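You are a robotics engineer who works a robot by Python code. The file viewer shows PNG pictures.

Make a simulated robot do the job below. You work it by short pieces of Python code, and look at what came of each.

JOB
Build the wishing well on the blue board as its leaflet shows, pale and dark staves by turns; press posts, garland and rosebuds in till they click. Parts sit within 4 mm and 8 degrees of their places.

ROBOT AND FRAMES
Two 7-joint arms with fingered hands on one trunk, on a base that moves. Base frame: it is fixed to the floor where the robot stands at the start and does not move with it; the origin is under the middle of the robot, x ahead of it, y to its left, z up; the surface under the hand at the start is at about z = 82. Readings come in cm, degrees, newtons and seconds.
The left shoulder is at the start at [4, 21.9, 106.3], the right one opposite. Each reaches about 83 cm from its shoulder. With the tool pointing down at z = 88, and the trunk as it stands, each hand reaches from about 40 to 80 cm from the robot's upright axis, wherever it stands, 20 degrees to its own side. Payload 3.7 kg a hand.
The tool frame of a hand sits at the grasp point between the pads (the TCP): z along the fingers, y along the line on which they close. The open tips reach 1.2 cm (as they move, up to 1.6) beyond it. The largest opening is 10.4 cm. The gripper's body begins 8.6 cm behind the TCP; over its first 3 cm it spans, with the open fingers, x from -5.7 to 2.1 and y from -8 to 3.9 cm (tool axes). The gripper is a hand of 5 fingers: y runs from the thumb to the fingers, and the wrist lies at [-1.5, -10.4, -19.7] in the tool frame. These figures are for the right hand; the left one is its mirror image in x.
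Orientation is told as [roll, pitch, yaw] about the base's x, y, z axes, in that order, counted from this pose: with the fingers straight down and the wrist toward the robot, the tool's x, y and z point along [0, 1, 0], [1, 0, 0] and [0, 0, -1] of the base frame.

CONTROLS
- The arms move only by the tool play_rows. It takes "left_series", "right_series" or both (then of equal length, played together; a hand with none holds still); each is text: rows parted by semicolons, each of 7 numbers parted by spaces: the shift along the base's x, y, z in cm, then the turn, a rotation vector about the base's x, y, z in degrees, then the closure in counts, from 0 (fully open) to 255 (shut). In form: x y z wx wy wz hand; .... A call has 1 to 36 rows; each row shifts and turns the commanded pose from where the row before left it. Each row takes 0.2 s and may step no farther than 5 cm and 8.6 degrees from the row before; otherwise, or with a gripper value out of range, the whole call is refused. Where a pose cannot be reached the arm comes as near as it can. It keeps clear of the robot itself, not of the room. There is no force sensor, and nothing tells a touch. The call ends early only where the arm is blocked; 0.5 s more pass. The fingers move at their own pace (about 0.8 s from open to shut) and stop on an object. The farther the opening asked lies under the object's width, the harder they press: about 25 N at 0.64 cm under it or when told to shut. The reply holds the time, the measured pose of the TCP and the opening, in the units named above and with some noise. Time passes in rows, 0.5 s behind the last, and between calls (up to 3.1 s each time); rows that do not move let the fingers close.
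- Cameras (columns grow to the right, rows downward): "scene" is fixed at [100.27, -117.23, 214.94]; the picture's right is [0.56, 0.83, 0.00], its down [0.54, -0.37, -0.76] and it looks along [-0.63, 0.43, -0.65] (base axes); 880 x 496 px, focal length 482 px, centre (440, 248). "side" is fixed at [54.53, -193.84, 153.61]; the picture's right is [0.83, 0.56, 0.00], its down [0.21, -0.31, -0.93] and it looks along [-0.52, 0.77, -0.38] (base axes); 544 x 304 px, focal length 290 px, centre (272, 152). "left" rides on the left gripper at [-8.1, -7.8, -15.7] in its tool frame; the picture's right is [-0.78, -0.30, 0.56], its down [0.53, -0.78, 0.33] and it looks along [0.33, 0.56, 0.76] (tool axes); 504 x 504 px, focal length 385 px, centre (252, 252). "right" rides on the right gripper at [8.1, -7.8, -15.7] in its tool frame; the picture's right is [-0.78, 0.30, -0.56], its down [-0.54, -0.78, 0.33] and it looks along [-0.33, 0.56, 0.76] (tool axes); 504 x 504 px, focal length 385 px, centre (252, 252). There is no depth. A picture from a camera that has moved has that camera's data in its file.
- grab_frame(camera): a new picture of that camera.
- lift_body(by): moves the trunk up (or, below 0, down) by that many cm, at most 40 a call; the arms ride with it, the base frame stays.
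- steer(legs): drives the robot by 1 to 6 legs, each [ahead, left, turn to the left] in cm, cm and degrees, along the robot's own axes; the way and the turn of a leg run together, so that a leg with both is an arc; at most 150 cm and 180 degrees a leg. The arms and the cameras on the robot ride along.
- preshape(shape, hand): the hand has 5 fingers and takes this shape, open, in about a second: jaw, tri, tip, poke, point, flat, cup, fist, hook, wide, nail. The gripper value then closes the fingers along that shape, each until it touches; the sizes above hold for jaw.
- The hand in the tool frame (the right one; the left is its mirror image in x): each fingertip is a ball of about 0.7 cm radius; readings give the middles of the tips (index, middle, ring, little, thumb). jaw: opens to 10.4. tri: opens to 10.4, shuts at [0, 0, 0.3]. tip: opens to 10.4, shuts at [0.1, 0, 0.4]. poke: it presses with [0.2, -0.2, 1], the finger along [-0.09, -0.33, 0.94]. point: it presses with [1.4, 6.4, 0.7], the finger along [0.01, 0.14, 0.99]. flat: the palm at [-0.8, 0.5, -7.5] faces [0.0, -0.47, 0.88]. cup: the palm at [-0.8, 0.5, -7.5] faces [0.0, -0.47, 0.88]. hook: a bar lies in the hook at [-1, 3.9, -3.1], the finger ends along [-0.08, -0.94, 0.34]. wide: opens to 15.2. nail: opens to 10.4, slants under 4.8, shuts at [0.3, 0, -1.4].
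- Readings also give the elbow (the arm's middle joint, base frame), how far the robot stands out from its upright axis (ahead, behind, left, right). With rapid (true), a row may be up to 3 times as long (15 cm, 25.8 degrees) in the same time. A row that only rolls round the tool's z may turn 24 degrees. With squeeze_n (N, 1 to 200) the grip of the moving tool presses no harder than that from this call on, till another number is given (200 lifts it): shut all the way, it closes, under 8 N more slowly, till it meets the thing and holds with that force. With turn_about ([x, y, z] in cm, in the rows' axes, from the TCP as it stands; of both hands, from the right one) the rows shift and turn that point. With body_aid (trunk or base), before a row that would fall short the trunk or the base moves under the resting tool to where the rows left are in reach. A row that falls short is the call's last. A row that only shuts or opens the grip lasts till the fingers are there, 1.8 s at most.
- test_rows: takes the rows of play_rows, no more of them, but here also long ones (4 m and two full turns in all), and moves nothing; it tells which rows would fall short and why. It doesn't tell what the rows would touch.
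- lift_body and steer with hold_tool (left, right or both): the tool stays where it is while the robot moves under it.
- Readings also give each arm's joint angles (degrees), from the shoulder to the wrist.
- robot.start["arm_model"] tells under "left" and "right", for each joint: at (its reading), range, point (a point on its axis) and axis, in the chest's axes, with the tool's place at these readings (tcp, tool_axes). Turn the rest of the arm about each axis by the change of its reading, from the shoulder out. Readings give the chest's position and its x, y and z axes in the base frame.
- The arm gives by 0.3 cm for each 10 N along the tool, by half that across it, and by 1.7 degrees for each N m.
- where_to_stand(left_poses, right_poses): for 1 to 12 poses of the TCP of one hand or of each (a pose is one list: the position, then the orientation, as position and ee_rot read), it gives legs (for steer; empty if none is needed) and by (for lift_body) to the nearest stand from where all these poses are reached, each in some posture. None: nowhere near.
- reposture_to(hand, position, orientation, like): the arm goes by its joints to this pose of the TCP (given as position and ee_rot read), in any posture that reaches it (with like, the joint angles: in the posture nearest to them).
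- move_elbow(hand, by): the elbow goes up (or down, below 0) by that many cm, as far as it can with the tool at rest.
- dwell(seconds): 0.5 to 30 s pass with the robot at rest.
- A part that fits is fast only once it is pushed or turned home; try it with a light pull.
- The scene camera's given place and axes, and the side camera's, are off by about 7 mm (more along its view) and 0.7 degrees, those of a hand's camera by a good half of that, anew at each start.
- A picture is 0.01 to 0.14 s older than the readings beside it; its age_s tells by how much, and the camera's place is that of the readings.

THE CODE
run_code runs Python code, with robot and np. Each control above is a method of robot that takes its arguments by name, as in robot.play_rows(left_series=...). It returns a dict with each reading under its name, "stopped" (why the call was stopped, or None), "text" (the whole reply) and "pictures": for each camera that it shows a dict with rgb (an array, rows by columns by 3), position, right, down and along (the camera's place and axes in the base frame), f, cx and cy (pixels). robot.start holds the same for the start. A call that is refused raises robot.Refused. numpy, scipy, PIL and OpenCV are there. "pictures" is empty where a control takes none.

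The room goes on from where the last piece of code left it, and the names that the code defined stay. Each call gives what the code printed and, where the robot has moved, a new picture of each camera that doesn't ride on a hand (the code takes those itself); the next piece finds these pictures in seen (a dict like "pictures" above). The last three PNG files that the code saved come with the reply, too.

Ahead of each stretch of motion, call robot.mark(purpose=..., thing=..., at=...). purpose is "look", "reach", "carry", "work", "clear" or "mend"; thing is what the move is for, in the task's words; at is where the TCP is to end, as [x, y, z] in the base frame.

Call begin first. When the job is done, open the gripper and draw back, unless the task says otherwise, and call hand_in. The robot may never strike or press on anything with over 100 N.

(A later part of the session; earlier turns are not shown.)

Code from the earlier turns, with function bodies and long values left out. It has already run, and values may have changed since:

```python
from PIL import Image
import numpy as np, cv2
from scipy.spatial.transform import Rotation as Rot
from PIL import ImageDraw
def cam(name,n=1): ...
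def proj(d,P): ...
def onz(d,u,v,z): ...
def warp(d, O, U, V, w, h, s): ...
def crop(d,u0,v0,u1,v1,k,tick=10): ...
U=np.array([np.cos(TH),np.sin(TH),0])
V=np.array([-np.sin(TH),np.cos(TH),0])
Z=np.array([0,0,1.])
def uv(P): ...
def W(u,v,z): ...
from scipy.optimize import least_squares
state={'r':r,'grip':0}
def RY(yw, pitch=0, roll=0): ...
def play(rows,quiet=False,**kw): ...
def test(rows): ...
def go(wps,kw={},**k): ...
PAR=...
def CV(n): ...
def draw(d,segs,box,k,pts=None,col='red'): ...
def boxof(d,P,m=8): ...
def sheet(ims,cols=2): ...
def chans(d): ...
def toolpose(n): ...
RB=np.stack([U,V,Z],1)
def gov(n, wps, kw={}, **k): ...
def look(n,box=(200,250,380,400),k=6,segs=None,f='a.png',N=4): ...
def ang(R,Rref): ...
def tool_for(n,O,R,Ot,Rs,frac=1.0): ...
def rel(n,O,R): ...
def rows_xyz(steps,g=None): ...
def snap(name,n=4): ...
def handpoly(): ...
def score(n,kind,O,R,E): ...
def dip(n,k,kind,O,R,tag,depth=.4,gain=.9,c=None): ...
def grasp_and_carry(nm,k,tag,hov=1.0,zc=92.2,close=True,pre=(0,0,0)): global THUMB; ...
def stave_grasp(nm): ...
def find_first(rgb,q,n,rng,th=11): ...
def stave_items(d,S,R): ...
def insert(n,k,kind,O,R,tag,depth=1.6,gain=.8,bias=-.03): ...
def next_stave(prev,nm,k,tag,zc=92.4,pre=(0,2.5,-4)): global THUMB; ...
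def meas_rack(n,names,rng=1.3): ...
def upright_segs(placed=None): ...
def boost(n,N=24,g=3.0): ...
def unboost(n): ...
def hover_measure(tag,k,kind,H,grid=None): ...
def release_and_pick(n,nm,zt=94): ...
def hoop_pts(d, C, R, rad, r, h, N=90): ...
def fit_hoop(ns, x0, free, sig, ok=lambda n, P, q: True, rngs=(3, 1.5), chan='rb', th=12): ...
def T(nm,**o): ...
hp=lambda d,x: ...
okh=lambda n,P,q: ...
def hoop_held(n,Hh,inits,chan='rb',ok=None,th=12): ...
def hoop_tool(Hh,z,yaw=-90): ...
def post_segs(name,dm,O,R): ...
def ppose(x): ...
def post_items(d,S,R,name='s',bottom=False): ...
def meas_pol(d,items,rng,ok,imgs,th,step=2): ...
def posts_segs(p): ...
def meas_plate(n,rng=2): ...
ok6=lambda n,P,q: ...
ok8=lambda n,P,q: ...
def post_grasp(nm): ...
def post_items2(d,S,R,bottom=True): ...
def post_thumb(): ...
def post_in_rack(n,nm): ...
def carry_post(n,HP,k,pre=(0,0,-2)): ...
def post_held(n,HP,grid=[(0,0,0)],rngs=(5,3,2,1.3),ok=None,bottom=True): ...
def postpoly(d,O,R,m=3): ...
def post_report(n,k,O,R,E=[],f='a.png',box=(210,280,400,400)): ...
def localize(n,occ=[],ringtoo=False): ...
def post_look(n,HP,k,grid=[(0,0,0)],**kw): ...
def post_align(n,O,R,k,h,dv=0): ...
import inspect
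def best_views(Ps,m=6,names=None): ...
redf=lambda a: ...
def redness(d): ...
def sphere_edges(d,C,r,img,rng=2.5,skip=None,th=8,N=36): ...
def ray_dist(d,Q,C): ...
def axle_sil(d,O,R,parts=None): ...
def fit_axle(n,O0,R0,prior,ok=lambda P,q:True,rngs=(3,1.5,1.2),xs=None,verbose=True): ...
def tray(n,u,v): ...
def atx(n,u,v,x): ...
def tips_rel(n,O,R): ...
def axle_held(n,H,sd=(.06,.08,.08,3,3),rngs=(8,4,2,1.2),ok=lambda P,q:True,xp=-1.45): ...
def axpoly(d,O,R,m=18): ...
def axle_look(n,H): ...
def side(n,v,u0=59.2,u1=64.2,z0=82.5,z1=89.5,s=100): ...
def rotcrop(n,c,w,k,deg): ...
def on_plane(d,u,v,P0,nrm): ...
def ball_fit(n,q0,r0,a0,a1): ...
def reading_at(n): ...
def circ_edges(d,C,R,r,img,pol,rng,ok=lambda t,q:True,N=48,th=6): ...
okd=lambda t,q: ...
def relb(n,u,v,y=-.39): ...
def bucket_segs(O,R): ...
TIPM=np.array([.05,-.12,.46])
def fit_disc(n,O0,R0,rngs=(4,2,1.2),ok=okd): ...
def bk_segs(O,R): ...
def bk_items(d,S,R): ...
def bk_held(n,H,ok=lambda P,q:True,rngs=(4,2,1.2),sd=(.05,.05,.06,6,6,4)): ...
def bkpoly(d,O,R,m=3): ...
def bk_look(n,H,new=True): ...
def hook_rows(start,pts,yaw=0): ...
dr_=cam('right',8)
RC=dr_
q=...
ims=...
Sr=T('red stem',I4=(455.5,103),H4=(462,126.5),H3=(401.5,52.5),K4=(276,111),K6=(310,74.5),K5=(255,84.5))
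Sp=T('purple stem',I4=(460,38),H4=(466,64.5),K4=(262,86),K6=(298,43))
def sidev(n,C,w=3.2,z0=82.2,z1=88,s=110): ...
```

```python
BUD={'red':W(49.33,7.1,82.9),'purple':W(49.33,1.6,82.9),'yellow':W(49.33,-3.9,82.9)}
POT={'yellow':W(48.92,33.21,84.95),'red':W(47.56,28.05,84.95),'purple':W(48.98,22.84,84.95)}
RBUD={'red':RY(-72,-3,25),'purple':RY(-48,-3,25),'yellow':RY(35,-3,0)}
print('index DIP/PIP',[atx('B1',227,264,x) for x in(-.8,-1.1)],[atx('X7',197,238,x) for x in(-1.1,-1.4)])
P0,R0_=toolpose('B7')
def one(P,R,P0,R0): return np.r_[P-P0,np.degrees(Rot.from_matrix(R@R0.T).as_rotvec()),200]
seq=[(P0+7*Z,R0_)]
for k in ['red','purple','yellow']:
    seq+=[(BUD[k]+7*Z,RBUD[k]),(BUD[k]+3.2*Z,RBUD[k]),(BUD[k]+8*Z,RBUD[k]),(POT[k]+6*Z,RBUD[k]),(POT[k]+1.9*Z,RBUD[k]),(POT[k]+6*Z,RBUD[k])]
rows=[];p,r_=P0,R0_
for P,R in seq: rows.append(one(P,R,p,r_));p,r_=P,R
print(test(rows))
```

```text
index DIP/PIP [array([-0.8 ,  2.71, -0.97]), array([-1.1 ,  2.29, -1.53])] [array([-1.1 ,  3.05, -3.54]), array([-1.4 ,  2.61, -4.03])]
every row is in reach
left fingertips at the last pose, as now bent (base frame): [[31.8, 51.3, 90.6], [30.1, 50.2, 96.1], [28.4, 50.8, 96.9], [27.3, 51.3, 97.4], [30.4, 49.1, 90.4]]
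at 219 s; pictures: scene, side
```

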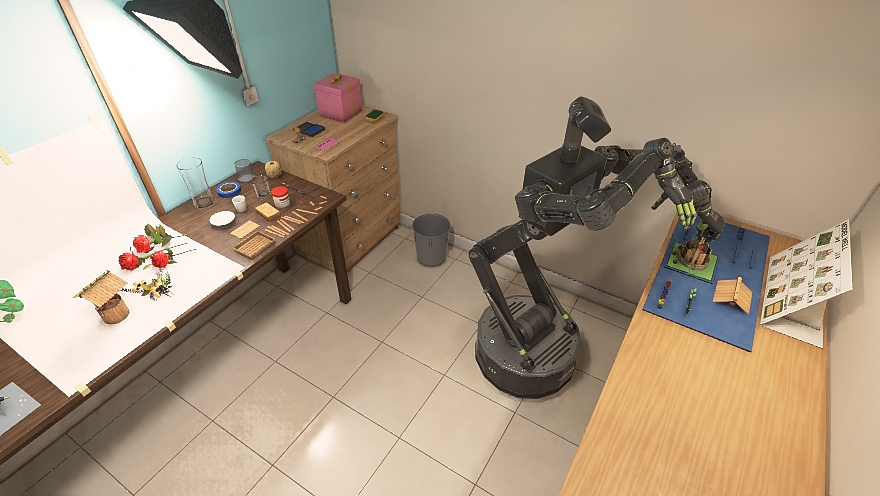

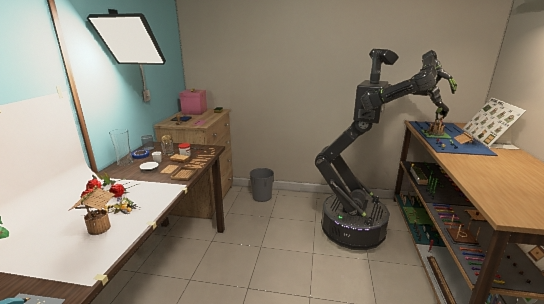

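```python
robot.mark(purpose='clear',thing='bucket',at=W(55,27.9,101).tolist())
play([np.r_[-.17*Z,0,0,0,250],np.r_[0,0,0,0,0,0,183]])
snap('B8');crop(CV('B8'),205,245,370,385,8).save('b.png')
P,Rt=toolpose('B7');P=P-.17*Z
def bud_grasp(k,O=None): return (BUD[k] if O is None else O)+2.85*Z-RBUD[k]@TIPM
Pg=bud_grasp('red')
robot.mark(purpose='reach',thing='red rosebud',at=Pg.tolist())
go([(P+7.5*Z,None,None),(W(50,16,101),RY(-45,0,20),None),([Pg[0],Pg[1],93.5],RBUD['red'],None),(Pg+2.6*Z,None,None)],start=(P,Rt),vmax=3.6,wmax=7.5,blend=3)
look('R1',box=(200,260,340,390),k=9,N=8)
```

```text
t 220.3 stop None uvz [54.86 27.87 95.27] rot [12.7, 4.5, 23.9] open 3.04 elbow [ 33.  51. 113.] q [76.1, 65.3, -72.9, 116.4, 52.4, -92.1, 58.6] tips [-0.04, 2.16, 0.33] [-0.09, -2.33, 0.36]
t 224.2 stop None uvz [49.09  6.9  88.73] rot [24.8, -3.3, -47.9] open 3.04 elbow [ 36.  45. 107.] q [65.9, 51.0, -81.8, 124.0, 35.4, -58.1, 19.2] tips [-0.04, 2.16, 0.33] [-0.09, -2.33, 0.36]
R1 tool [49.03  6.91 88.69] [ 24.82  -3.21 -71.74]
at 224 s; pictures: scene, side, b.png, a.png
```

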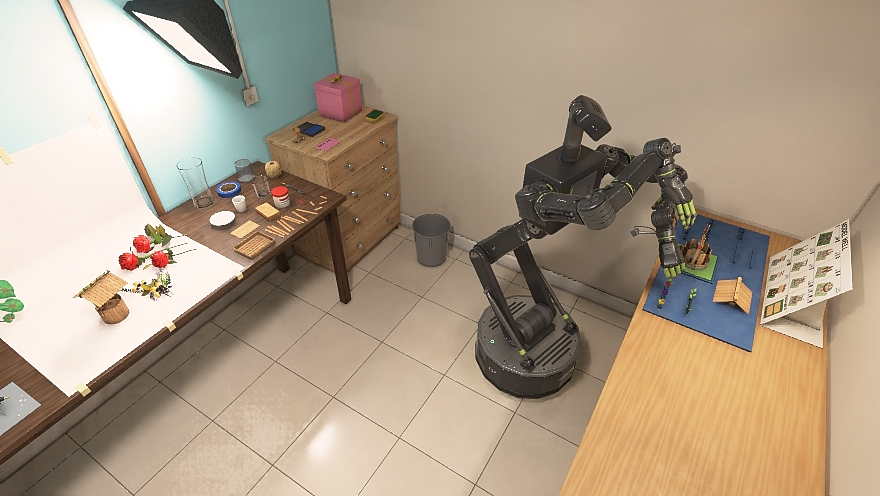

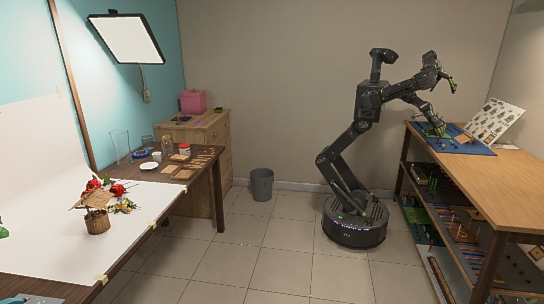

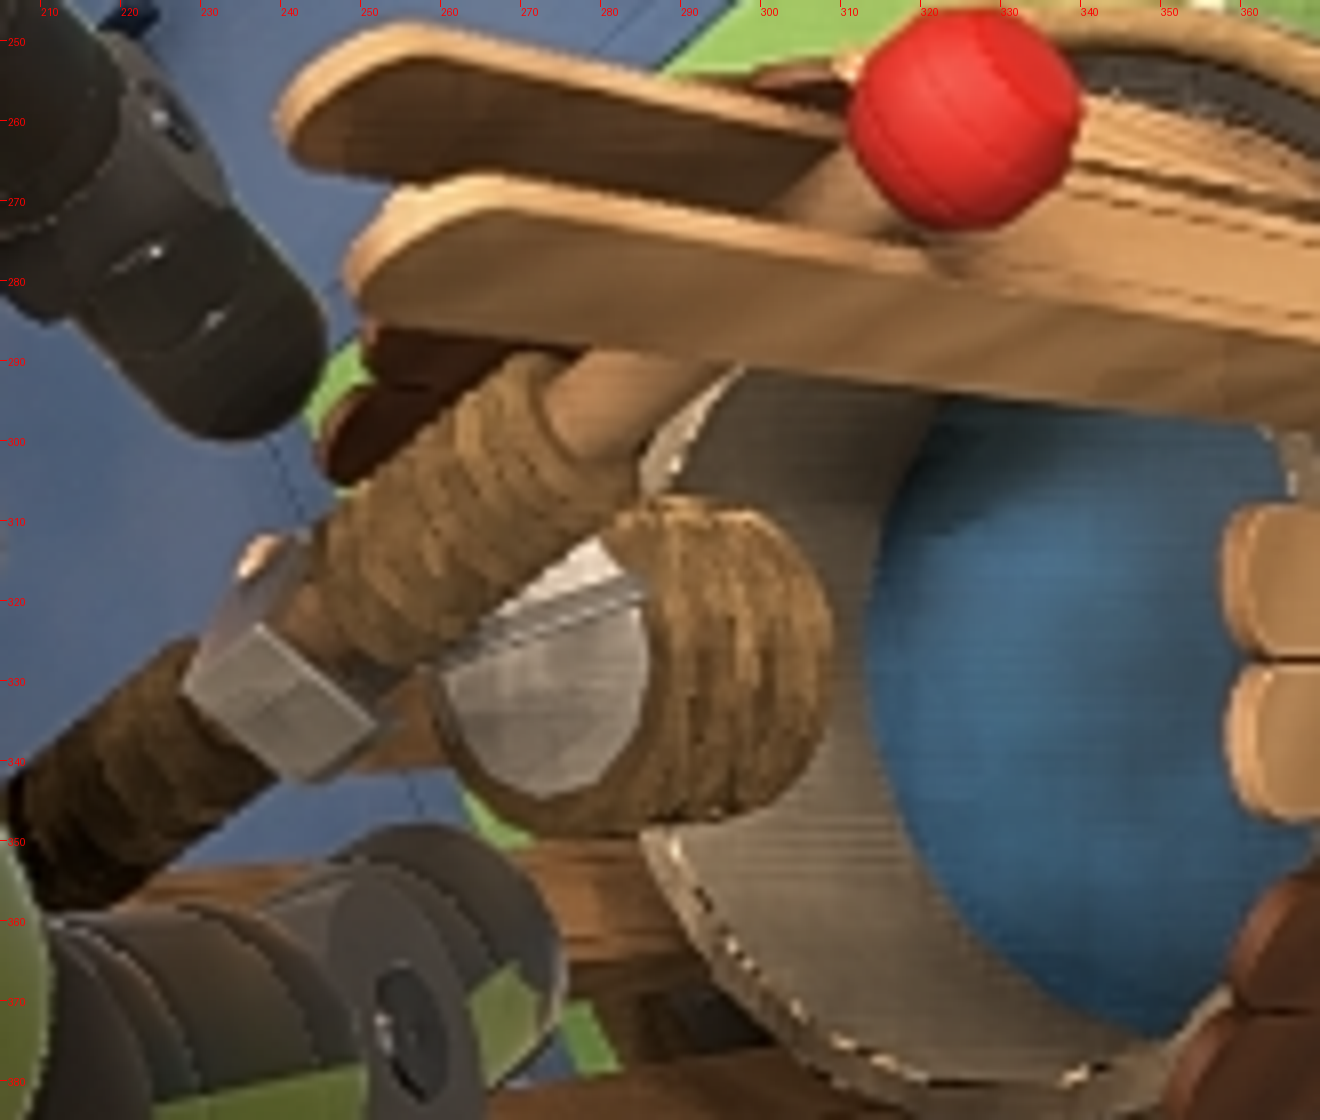

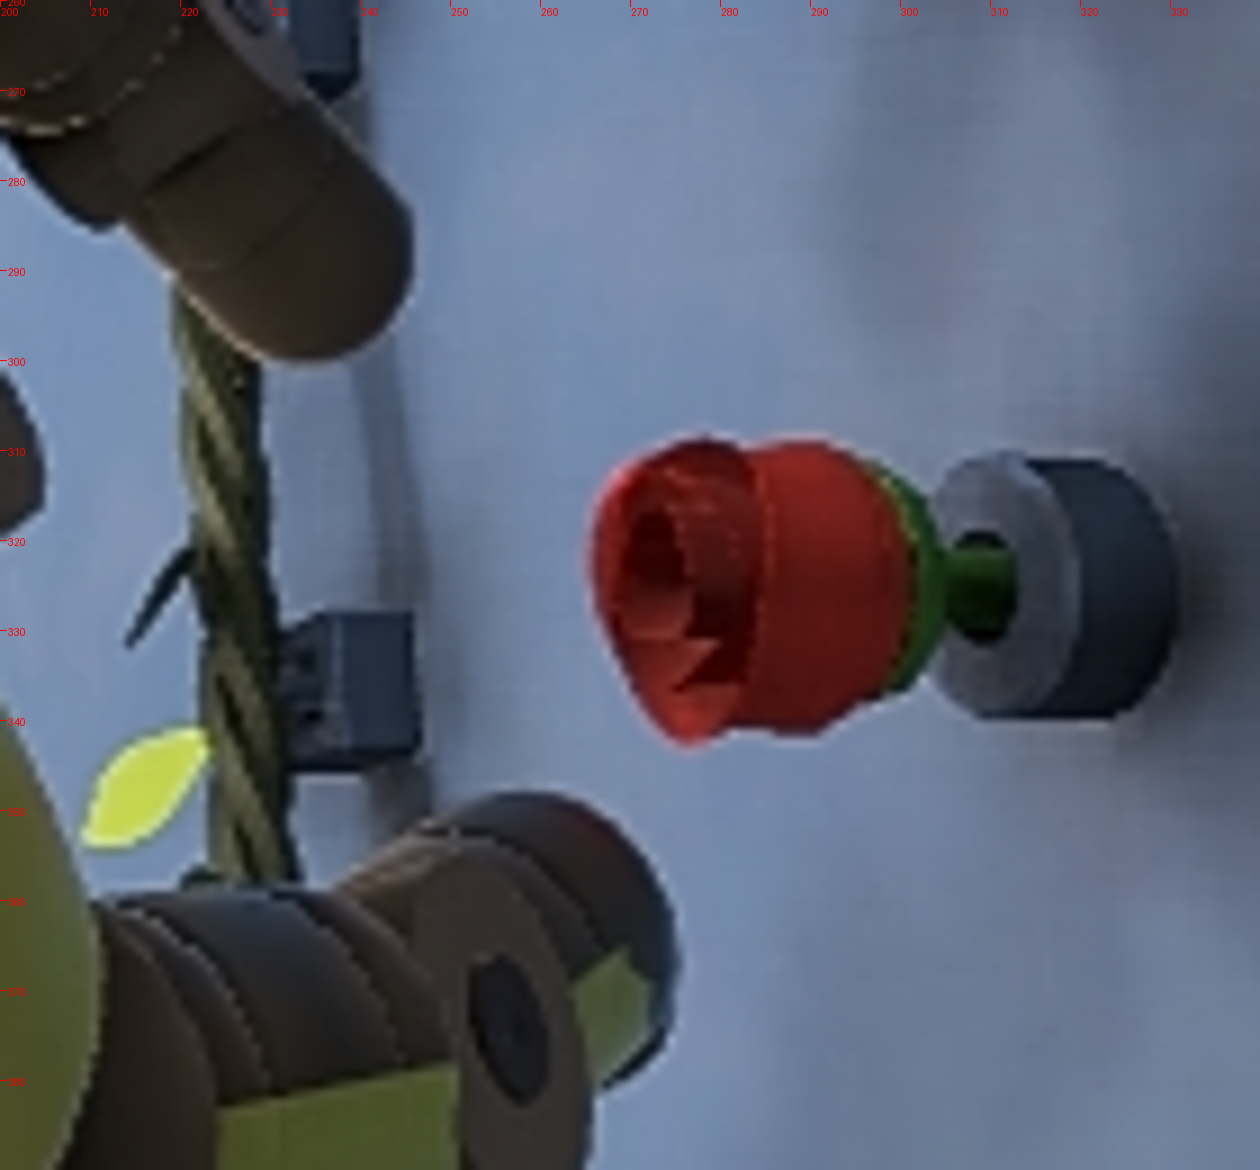

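```python
def near_arc(d,C,half):
    v=d['position']-C;a0=np.arctan2(v@V,v@U);return lambda t,q:abs((t-a0+np.pi)%(2*np.pi)-np.pi)<np.radians(half)
def holder_obs(n,x,rng):
    d=CV(n);lum=chans(d)['lum'];C=W(x[0],x[1],x[2]);C2=W(x[0],x[1],x[4])
    return circ_edges(d,C,RB,x[3],lum,-1,rng,near_arc(d,C,65),th=3,N=72),circ_edges(d,C2,RB,x[3],lum,1,rng,near_arc(d,C,85),th=3,N=72)
def holder_res(n,E,x):
    d=CV(n);return np.r_[[np.linalg.norm(onz(d,*e[1:],x[2])-W(*x[:3]))-x[3] for e in E[0]],[np.linalg.norm(onz(d,*e[1:],x[4])-W(x[0],x[1],x[4]))-x[3] for e in E[1]]]
x=np.r_[49.33,7.1,83.9,.83,82.9];nms=['R1','I4','H4','H3','K6','K5']
for rng in (3,2,1.3):
    obs=[(n,holder_obs(n,x,rng)) for n in nms];s=least_squares(lambda x:np.concatenate([holder_res(n,E,x) for n,E in obs]),x,loss='soft_l1',f_scale=.04);x=s.x
print(x.round(3));HX=x.copy()
def fit_holder(n,C):
    x=np.r_[uv(C)[:2],HX[2:]]
    for rng in (3,2,1.3):
        E=holder_obs(n,x,rng);s=least_squares(lambda y:holder_res(n,E,np.r_[y,HX[2:]]),x[:2],loss='soft_l1',f_scale=.04);x[:2]=s.x
    print(n,'holder',x[:2].round(3),np.median(np.abs(s.fun)).round(3));return W(x[0],x[1],HX[4])
for n in nms: Cn=fit_holder(n,BUD['red'])
C1=fit_holder('R1',BUD['red'])
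def circ(C,R,r,N=32):
    c=[C+r*(np.cos(t)*R[:,0]+np.sin(t)*R[:,1]) for t in np.linspace(0,2*np.pi,N+1)];return list(zip(c[:-1],c[1:]))
d=CV('R1')
sheet([draw(d,circ(C1,RB,HX[3])+circ(C1+(HX[2]-HX[4])*Z,RB,HX[3])+circ(C1+(HX[2]-HX[4])*Z,RB,.33)+circ(C1+2.8*Z,RB,.87)+circ(C1+3.4*Z,RB,.87)+[(C1,C1+3.5*Z)],(255,295,340,355),10),sidev('R1',C1)]).save('a.png')
crop(d,0,0,504,504,2.2,50).save('b.png')
```

```text
[49.358  7.015 83.717  0.789 82.86 ]
R1 holder [49.41   6.977] 0.012
I4 holder [49.319  7.031] 0.013
H4 holder [49.314  7.032] 0.015
H3 holder [49.36   6.976] 0.015
K6 holder [49.335  7.013] 0.015
K5 holder [49.367  7.059] 0.019
R1 holder [49.41   6.977] 0.012
at 224 s; pictures: a.png, b.png
```

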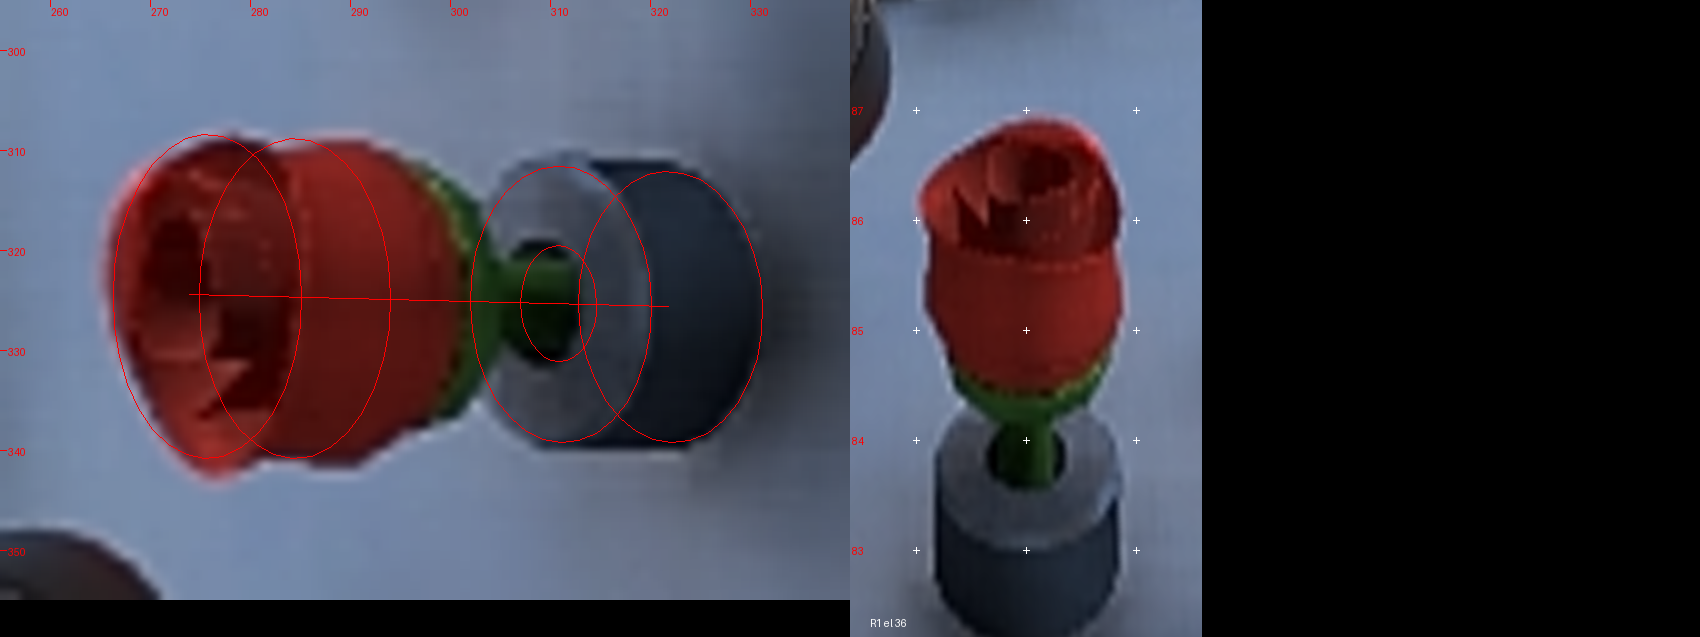

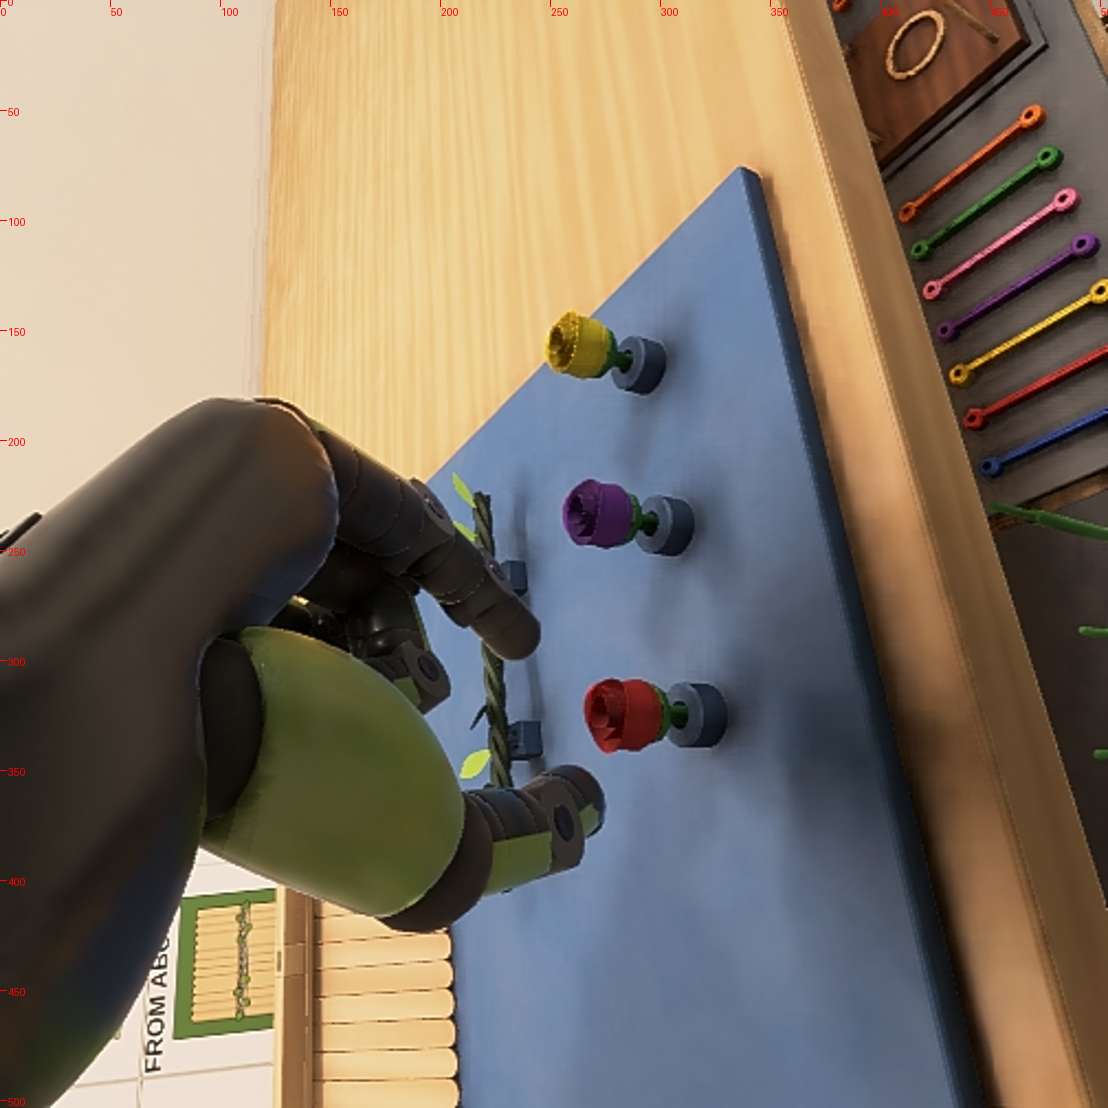

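```python
x=HX.copy()
for rng in (2,1.3):
    obs=[(n,holder_obs(n,x,rng)) for n in nms];s=least_squares(lambda x:np.r_[np.concatenate([holder_res(n,E,x) for n,E in obs]),(x[3]-.835)*50],x,loss='soft_l1',f_scale=.04);x=s.x
print(x.round(3));HX=x.copy();C1=fit_holder('R1',BUD['red']);print('hole',uv(onz(CV('R1'),309.3,325.2,HX[2])))
for k in ('purple','yellow'):
    BUD[k]=fit_holder('R1',BUD[k]+W(.08,-.1,0))
    for n in ('H4','K6'):
        try: fit_holder(n,BUD[k])
        except Exception as ex: print(n,'-')
BUD['red']=C1
def bud_grasp(k,O=None): return (BUD[k] if O is None else O)+2.66*Z-RBUD[k]@TIPM
Pg=bud_grasp('red');print(uv(Pg-toolpose('R1')[0]))
gov('R1',[(Pg,None,None)],vmax=1.2,acc=.6)
snap('R2',6);C2=fit_holder('R2',C1);Pt,Rt=toolpose('R2');Rh=Rot.from_euler('z',24-72,degrees=True).as_matrix();print('mid (ahead,left,up)',(Rh.T@(Pt+Rt@TIPM-C2)).round(2))
crop(CV('R2'),200,260,340,390,9).save('a.png')
```

```text
[49.357  7.004 83.757  0.834 82.904]
R1 holder [49.42   6.974] 0.006
hole [49.49389699  6.95199313 83.75747207]
R1 holder [49.441  1.459] 0.007
H4 holder [49.344  1.488] 0.009
K6 holder [49.355  1.514] 0.017
R1 holder [49.471 -4.047] 0.009
H4 holder [49.362 -4.028] 0.011
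K6 holder [49.479 -3.798] 0.073
[ 0.19133386 -0.10485479 -2.71913654]
t 225.7 stop None uvz [49.16  6.94 85.97] rot [24.9, -3.2, -47.8] open 3.04 elbow [ 35.  45. 107.] q [62.4, 50.2, -82.7, 121.6, 31.1, -55.6, 19.9] tips [-0.04, 2.16, 0.33] [-0.09, -2.33, 0.36]
R2 holder [49.37  6.99] 0.011
mid (ahead,left,up) [-0.03  0.    2.67]
at 226 s; pictures: scene, side, a.png
```

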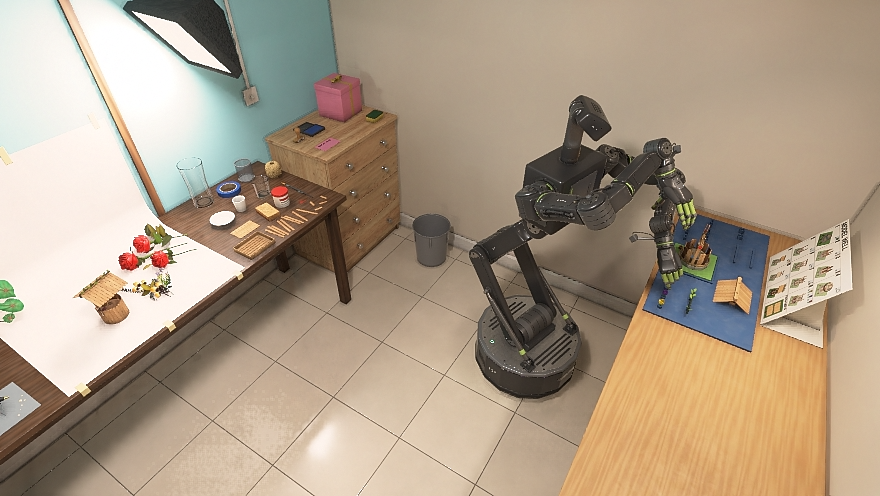

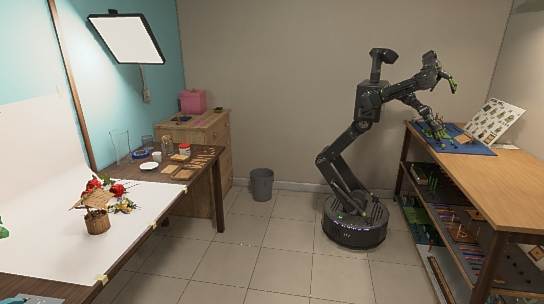

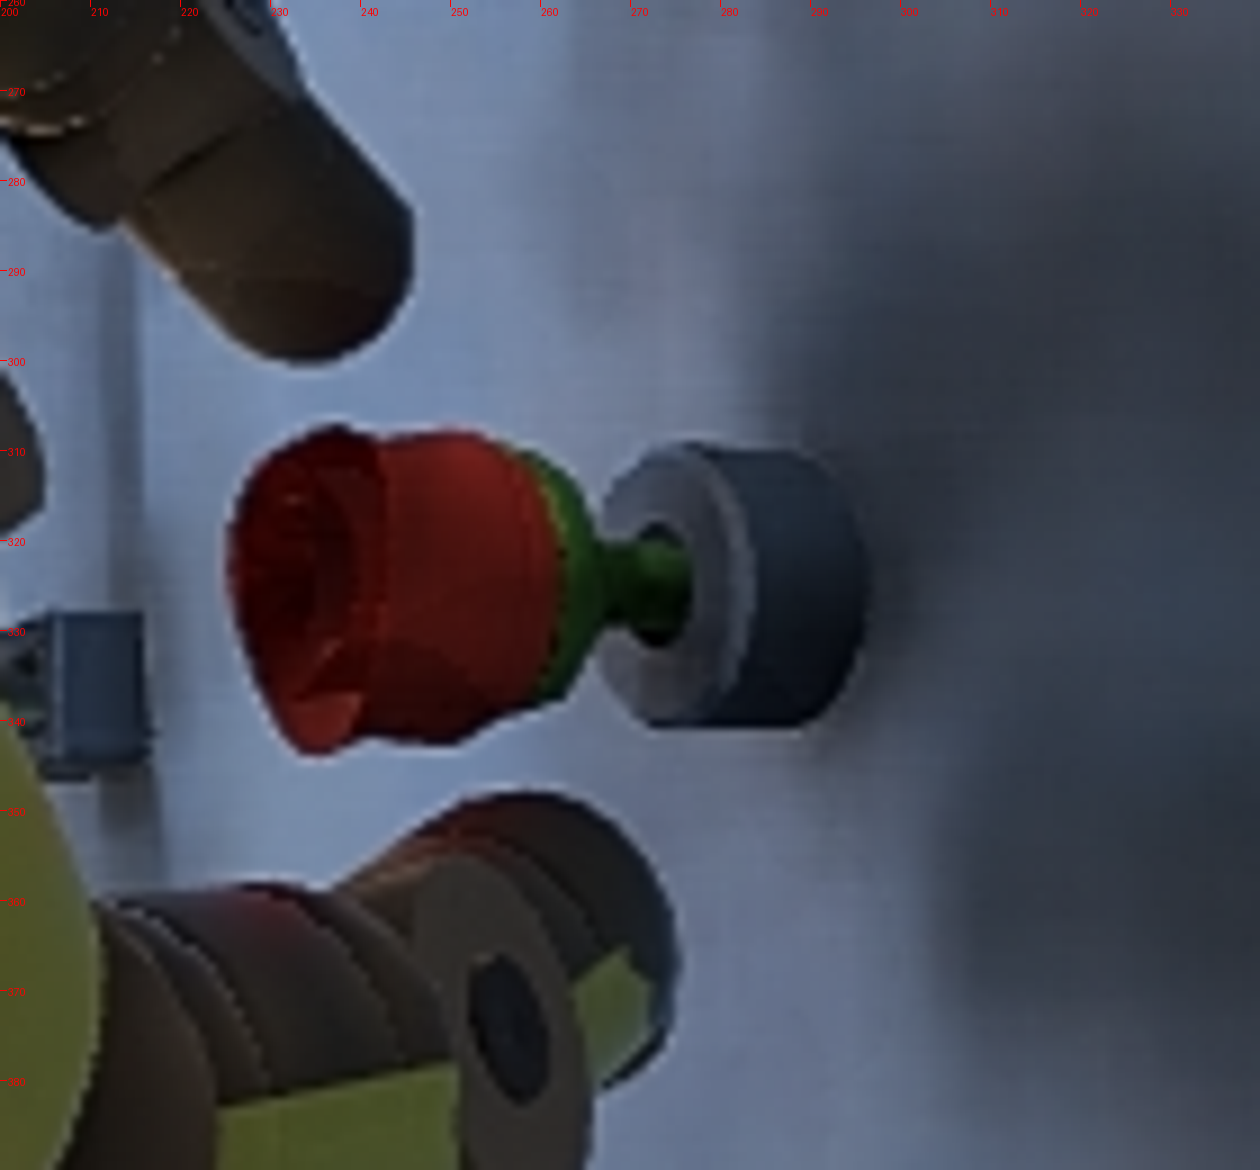

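```python
play([[0,0,0,0,0,0,255]],squeeze_n=4)
snap('R3',6);C3=fit_holder('R3',C2)
robot.mark(purpose='carry',thing='red rosebud',at=(POT['red']+1.9*Z).tolist())
play(rows_xyz([.4*Z,.8*Z,.9*Z,.8*Z,.4*Z]))
snap('R4',8);HR=rel('R3',C3,RB);Pt,Rt=toolpose('R4');O,R=Pt+Rt@HR[0],Rt@HR[1]
def bud_segs(O,R): return circ(O,R,.24,16)+circ(O+2.45*R[:,2],R,.87)+circ(O+3.35*R[:,2],R,.87)+[(O,O+3.4*R[:,2])]
sheet([draw(CV('R3'),bud_segs(C3,RB),(210,285,305,365),7.5),draw(CV('R4'),bud_segs(O,R),(210,285,305,365),7.5),crop(CV('R3'),210,285,305,365,7.5),crop(CV('R4'),210,285,305,365,7.5)]).save('a.png')
```

```text
t 227.0 stop None uvz [49.18  6.93 85.92] rot [24.8, -3.2, -47.9] open 1.37 elbow [ 36.  45. 106.] q [62.5, 50.2, -82.7, 121.7, 31.1, -55.7, 19.9] tips [-0.15, 1.19, 0.39] [0.0, -1.69, 0.24]
R3 holder [49.353  7.024] 0.009
t 228.3 stop None uvz [49.2   6.92 89.33] rot [24.8, -3.3, -47.9] open 1.4 elbow [ 36.  45. 108.] q [66.2, 50.9, -80.7, 124.0, 36.5, -58.9, 18.5] tips [-0.06, 1.1, 0.42] [0.0, -1.69, 0.24]
at 228 s; pictures: scene, side, a.png
```

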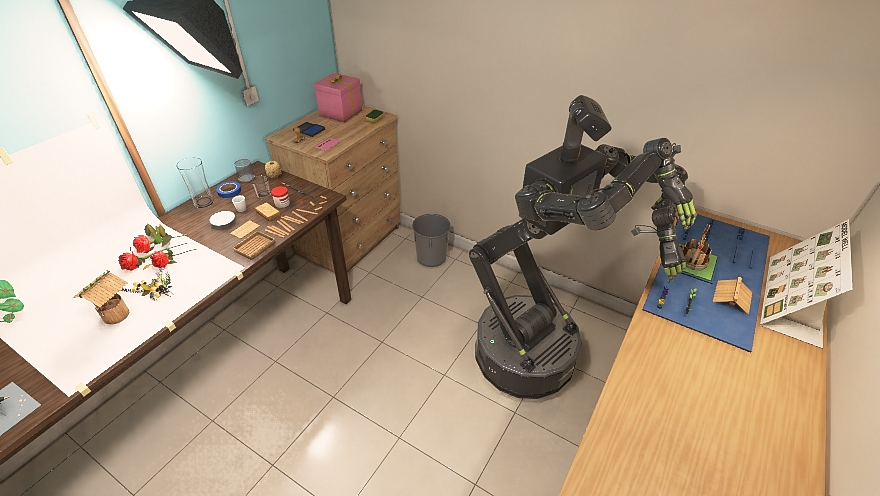

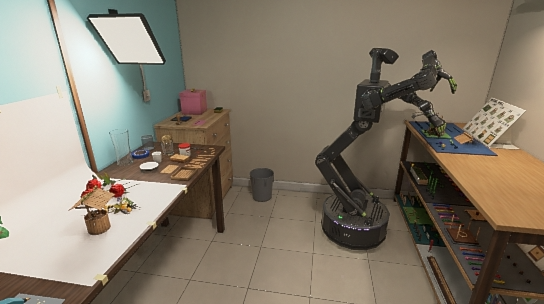

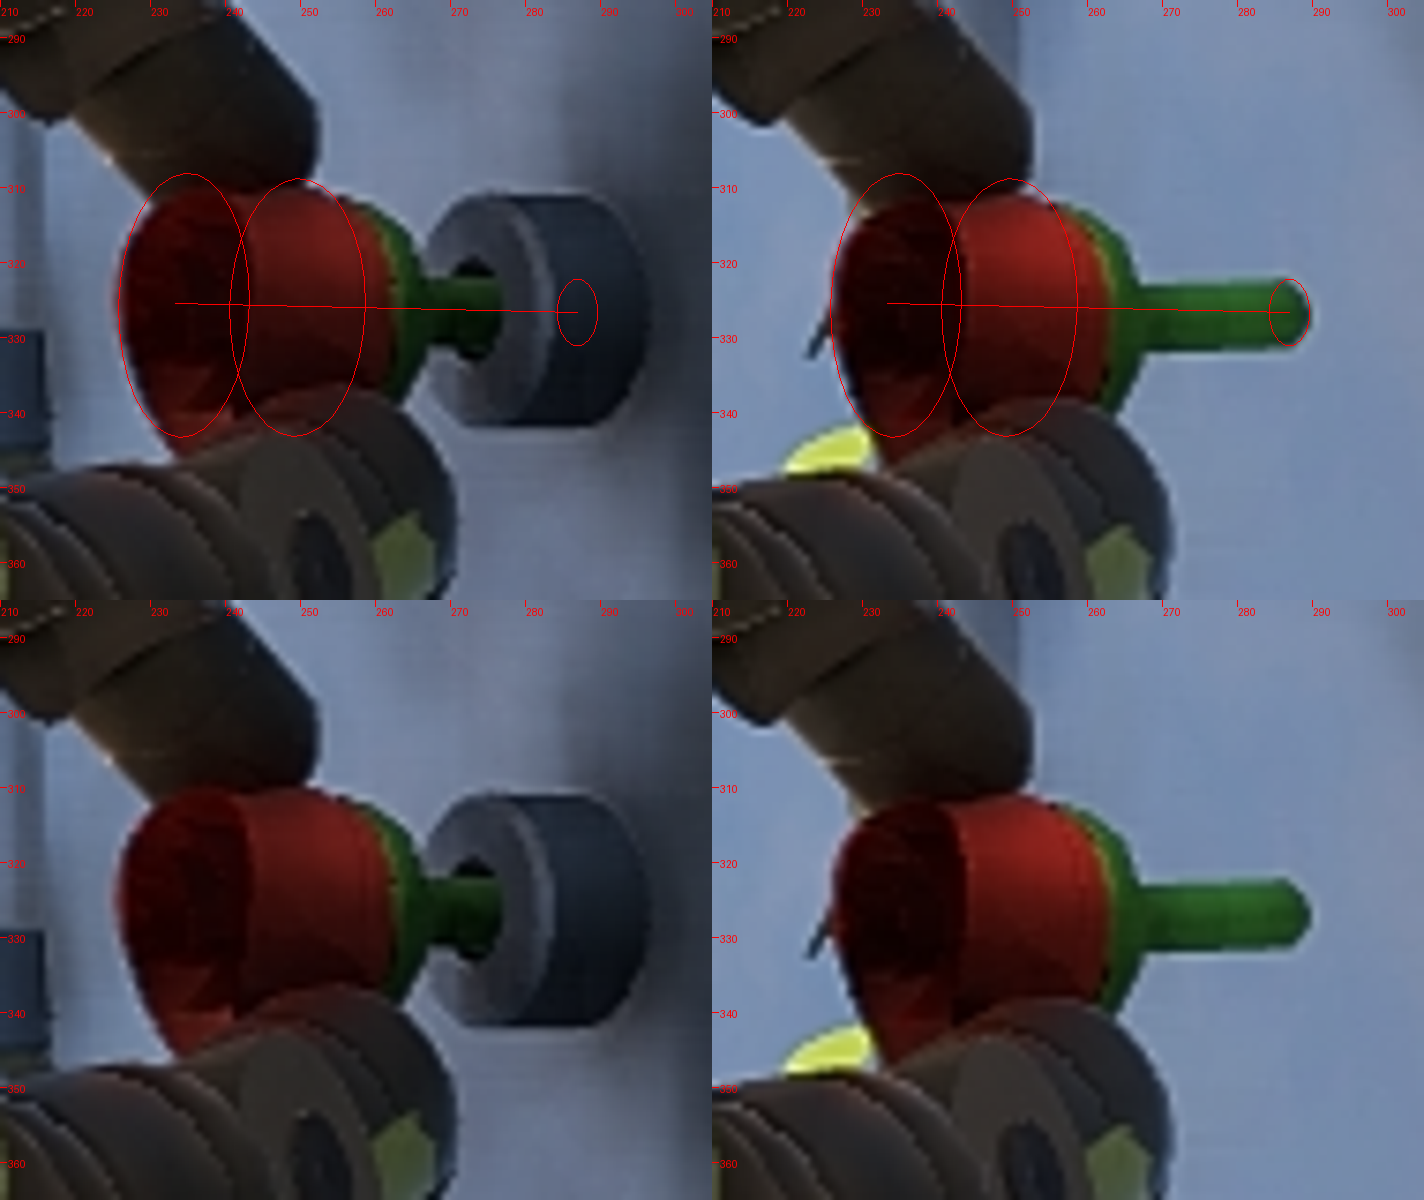

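```python
def green(d):
    a=d['rgb'].astype(float);return (a[...,1]-a[...,2])/(a.sum(2)+30)*300
def bud_held(n,H,img=None,rngs=(4,2,1.2),tip=True,zr=(.3,1.1),sd=(.05,.05,.04,3,3)):
    d=CV(n);Pt,Rt=toolpose(n);Op,Rp=Pt+Rt@H[0],Rt@H[1];pl=np.array([0,0,2.67]);pin=Op+Rp@pl;img=green(d) if img is None else img
    def segs(O,R):
        a=R[:,2];w=np.cross(O-d['position'],a);w/=np.linalg.norm(w);f=np.cross(w,a);f*=np.sign(f@(d['position']-O));S={}
        for s in (1,-1): S['e',s]=(O+a*zr[0]+s*.25*w,O+a*zr[1]+s*.25*w)
        S['t']=(O+.245*f-.06*w,O+.245*f+.06*w);state['w']=w;return S
    def items(d,S,R):
        w=state['w'];return [(('e',s),*S['e',s],s*w,('g',-1,1)) for s in (1,-1)]+([('t',*S['t'],-R[:,2],('g',-1,2))] if tip else [])
    x=np.zeros(5);pose=lambda x:(lambda R:(pin+x[:3]-R@pl,R))(Rp@Rot.from_rotvec(np.radians([x[3],x[4],0])).as_matrix())
    for rng in rngs:
        O,R=pose(x);E=meas_pol(d,items(d,segs(O,R),R),rng,lambda P,q:True,{'g':img},4,step=1);ob=np.array([e[1:] for e in E])
        def res(x):
            S=segs(*pose(x));q=proj(d,np.array([S[e[0]] for e in E]));t=q[:,1]-q[:,0];t/=np.linalg.norm(t,axis=1)[:,None];o=ob[:,:2]-q[:,0];e=t[:,0]*o[:,1]-t[:,1]*o[:,0]
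            return np.r_[np.sign(e)*np.sqrt(np.log1p((e/.6)**2))*ob[:,2],x/sd]
        x=least_squares(res,x,jac=lambda x:np.stack([(res(x+1e-4*e)-res(x))/1e-4 for e in np.eye(5)],1),method='lm').x
    O,R=pose(x);state['E']=ob[:,:2];print('bud',len(E),'slip',(Rp.T@x[:3]).round(2),'turn',x[3:].round(1));return O,R,rel(n,O,R)
O,R,HR1=bud_held('R4',HR);print(ang(R,RB))
im0=draw(CV('R4'),bud_segs(O,R),(225,295,305,355),8,state['E'])
ims=[im0]
for n in ['H4','I4','H7']:
    d=CV(n);C=POT['red'];b=boxof(d,[C+1.2*(a*U+c*V)-e*Z for a in(-1,1) for c in(-1,1) for e in(0,1)],2);ims.append(draw(d,circ(C,RB,.33)+circ(C,RB,.75),b,480/(b[3]-b[1])))
sheet(ims).save('a.png')
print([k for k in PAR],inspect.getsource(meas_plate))
```

```text
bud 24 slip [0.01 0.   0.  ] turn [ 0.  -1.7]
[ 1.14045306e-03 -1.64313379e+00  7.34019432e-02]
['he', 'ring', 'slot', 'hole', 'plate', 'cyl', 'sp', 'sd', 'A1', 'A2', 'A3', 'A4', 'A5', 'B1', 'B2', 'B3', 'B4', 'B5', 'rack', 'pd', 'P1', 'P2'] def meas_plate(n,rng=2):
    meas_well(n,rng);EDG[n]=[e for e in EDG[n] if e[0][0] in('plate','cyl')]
at 228 s; pictures: a.png
```

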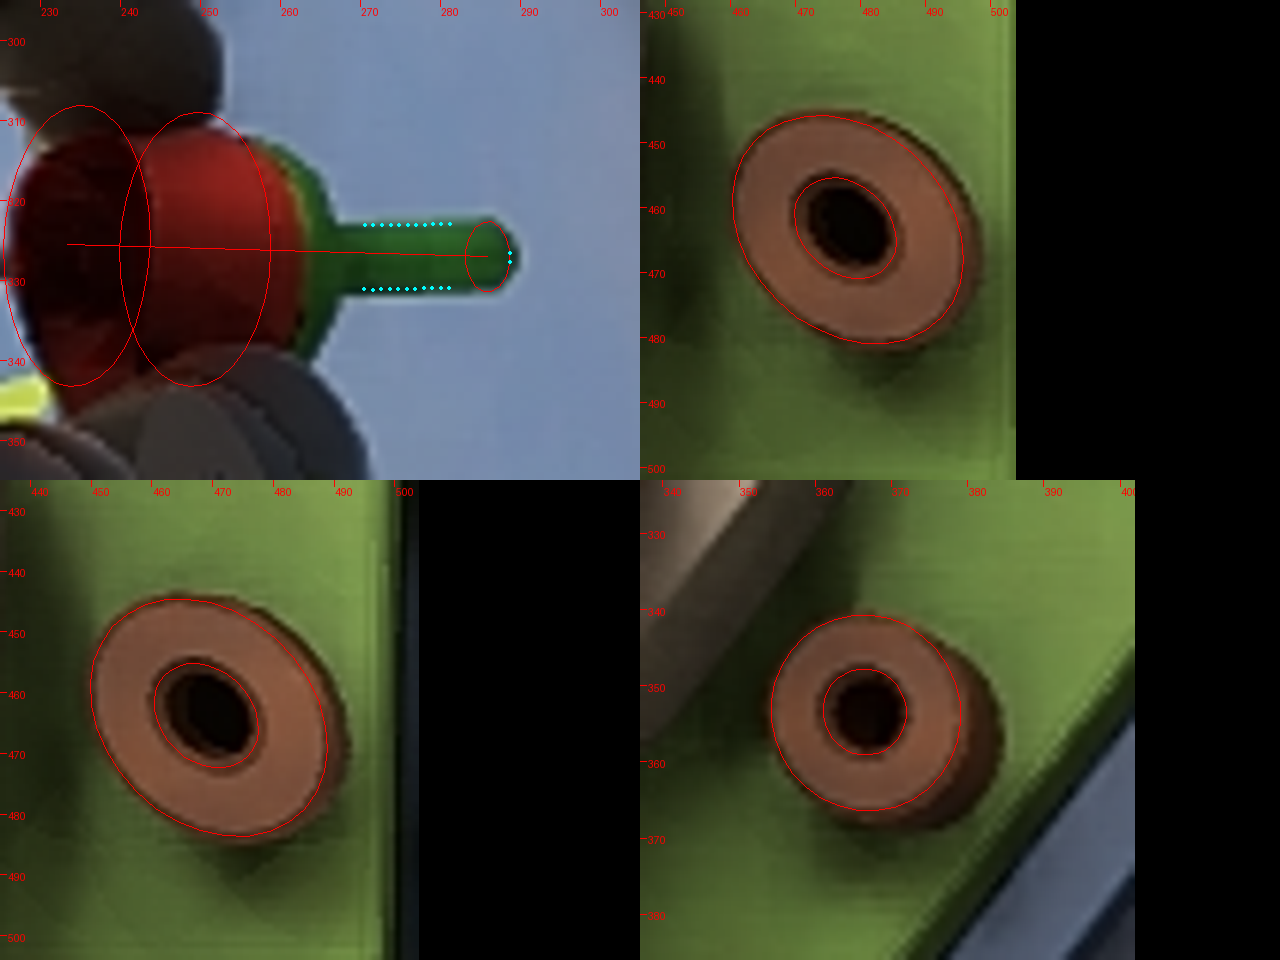

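```python
src=inspect.getsource(bud_held).replace('.245*f','.15*f').replace('(e/.6)','(e/.3)');exec(src)
O,R,HR1=bud_held('R4',HR);print(ang(R,RB))
def upright(R): 
    a=np.cross(R[:,2],Z);return Rot.from_rotvec(a/np.linalg.norm(a)*np.arcsin(np.linalg.norm(a))).as_matrix()@R
def carry_bud(n,O,R,k,via):
    Pt,Rt=tool_for(n,O,R,POT[k]+.7*Z,upright(R));P=toolpose(n)[0]
    gov(n,[(v+(Pt[2]+1.3)*Z,Rt if i==0 else None,None) for i,v in enumerate(via)]+[(Pt+1.3*Z,None,None),(Pt,None,None)],vmax=3.2,blend=3,acc=.9)
carry_bud('R4',O,R,'red',[W(46.6,20,0)])
snap('R5',8);d=CV('R5');Pt,Rt=toolpose('R5')
draw(d,bud_segs(Pt+Rt@HR1[0],Rt@HR1[1])+circ(POT['red'],RB,.77)+circ(POT['red'],RB,.33),(210,280,335,370),10).save('a.png')
crop(d,0,0,504,504,2,50).save('b.png')
```

```text
bud 20 slip [ 0.01  0.02 -0.01] turn [-0.6  0.1]
[-0.64276893  0.20640635  0.07355456]
t 231.0 stop None uvz [47.51 27.9  88.76] rot [25.1, -2.7, -47.9] open 1.28 elbow [ 20.  58. 116.] q [61.0, 92.1, -83.1, 129.8, 57.3, -28.4, -11.0] tips [-0.12, 1.25, 0.36] [0.0, -1.69, 0.24]
at 231 s; pictures: scene, side, a.png, b.png
```

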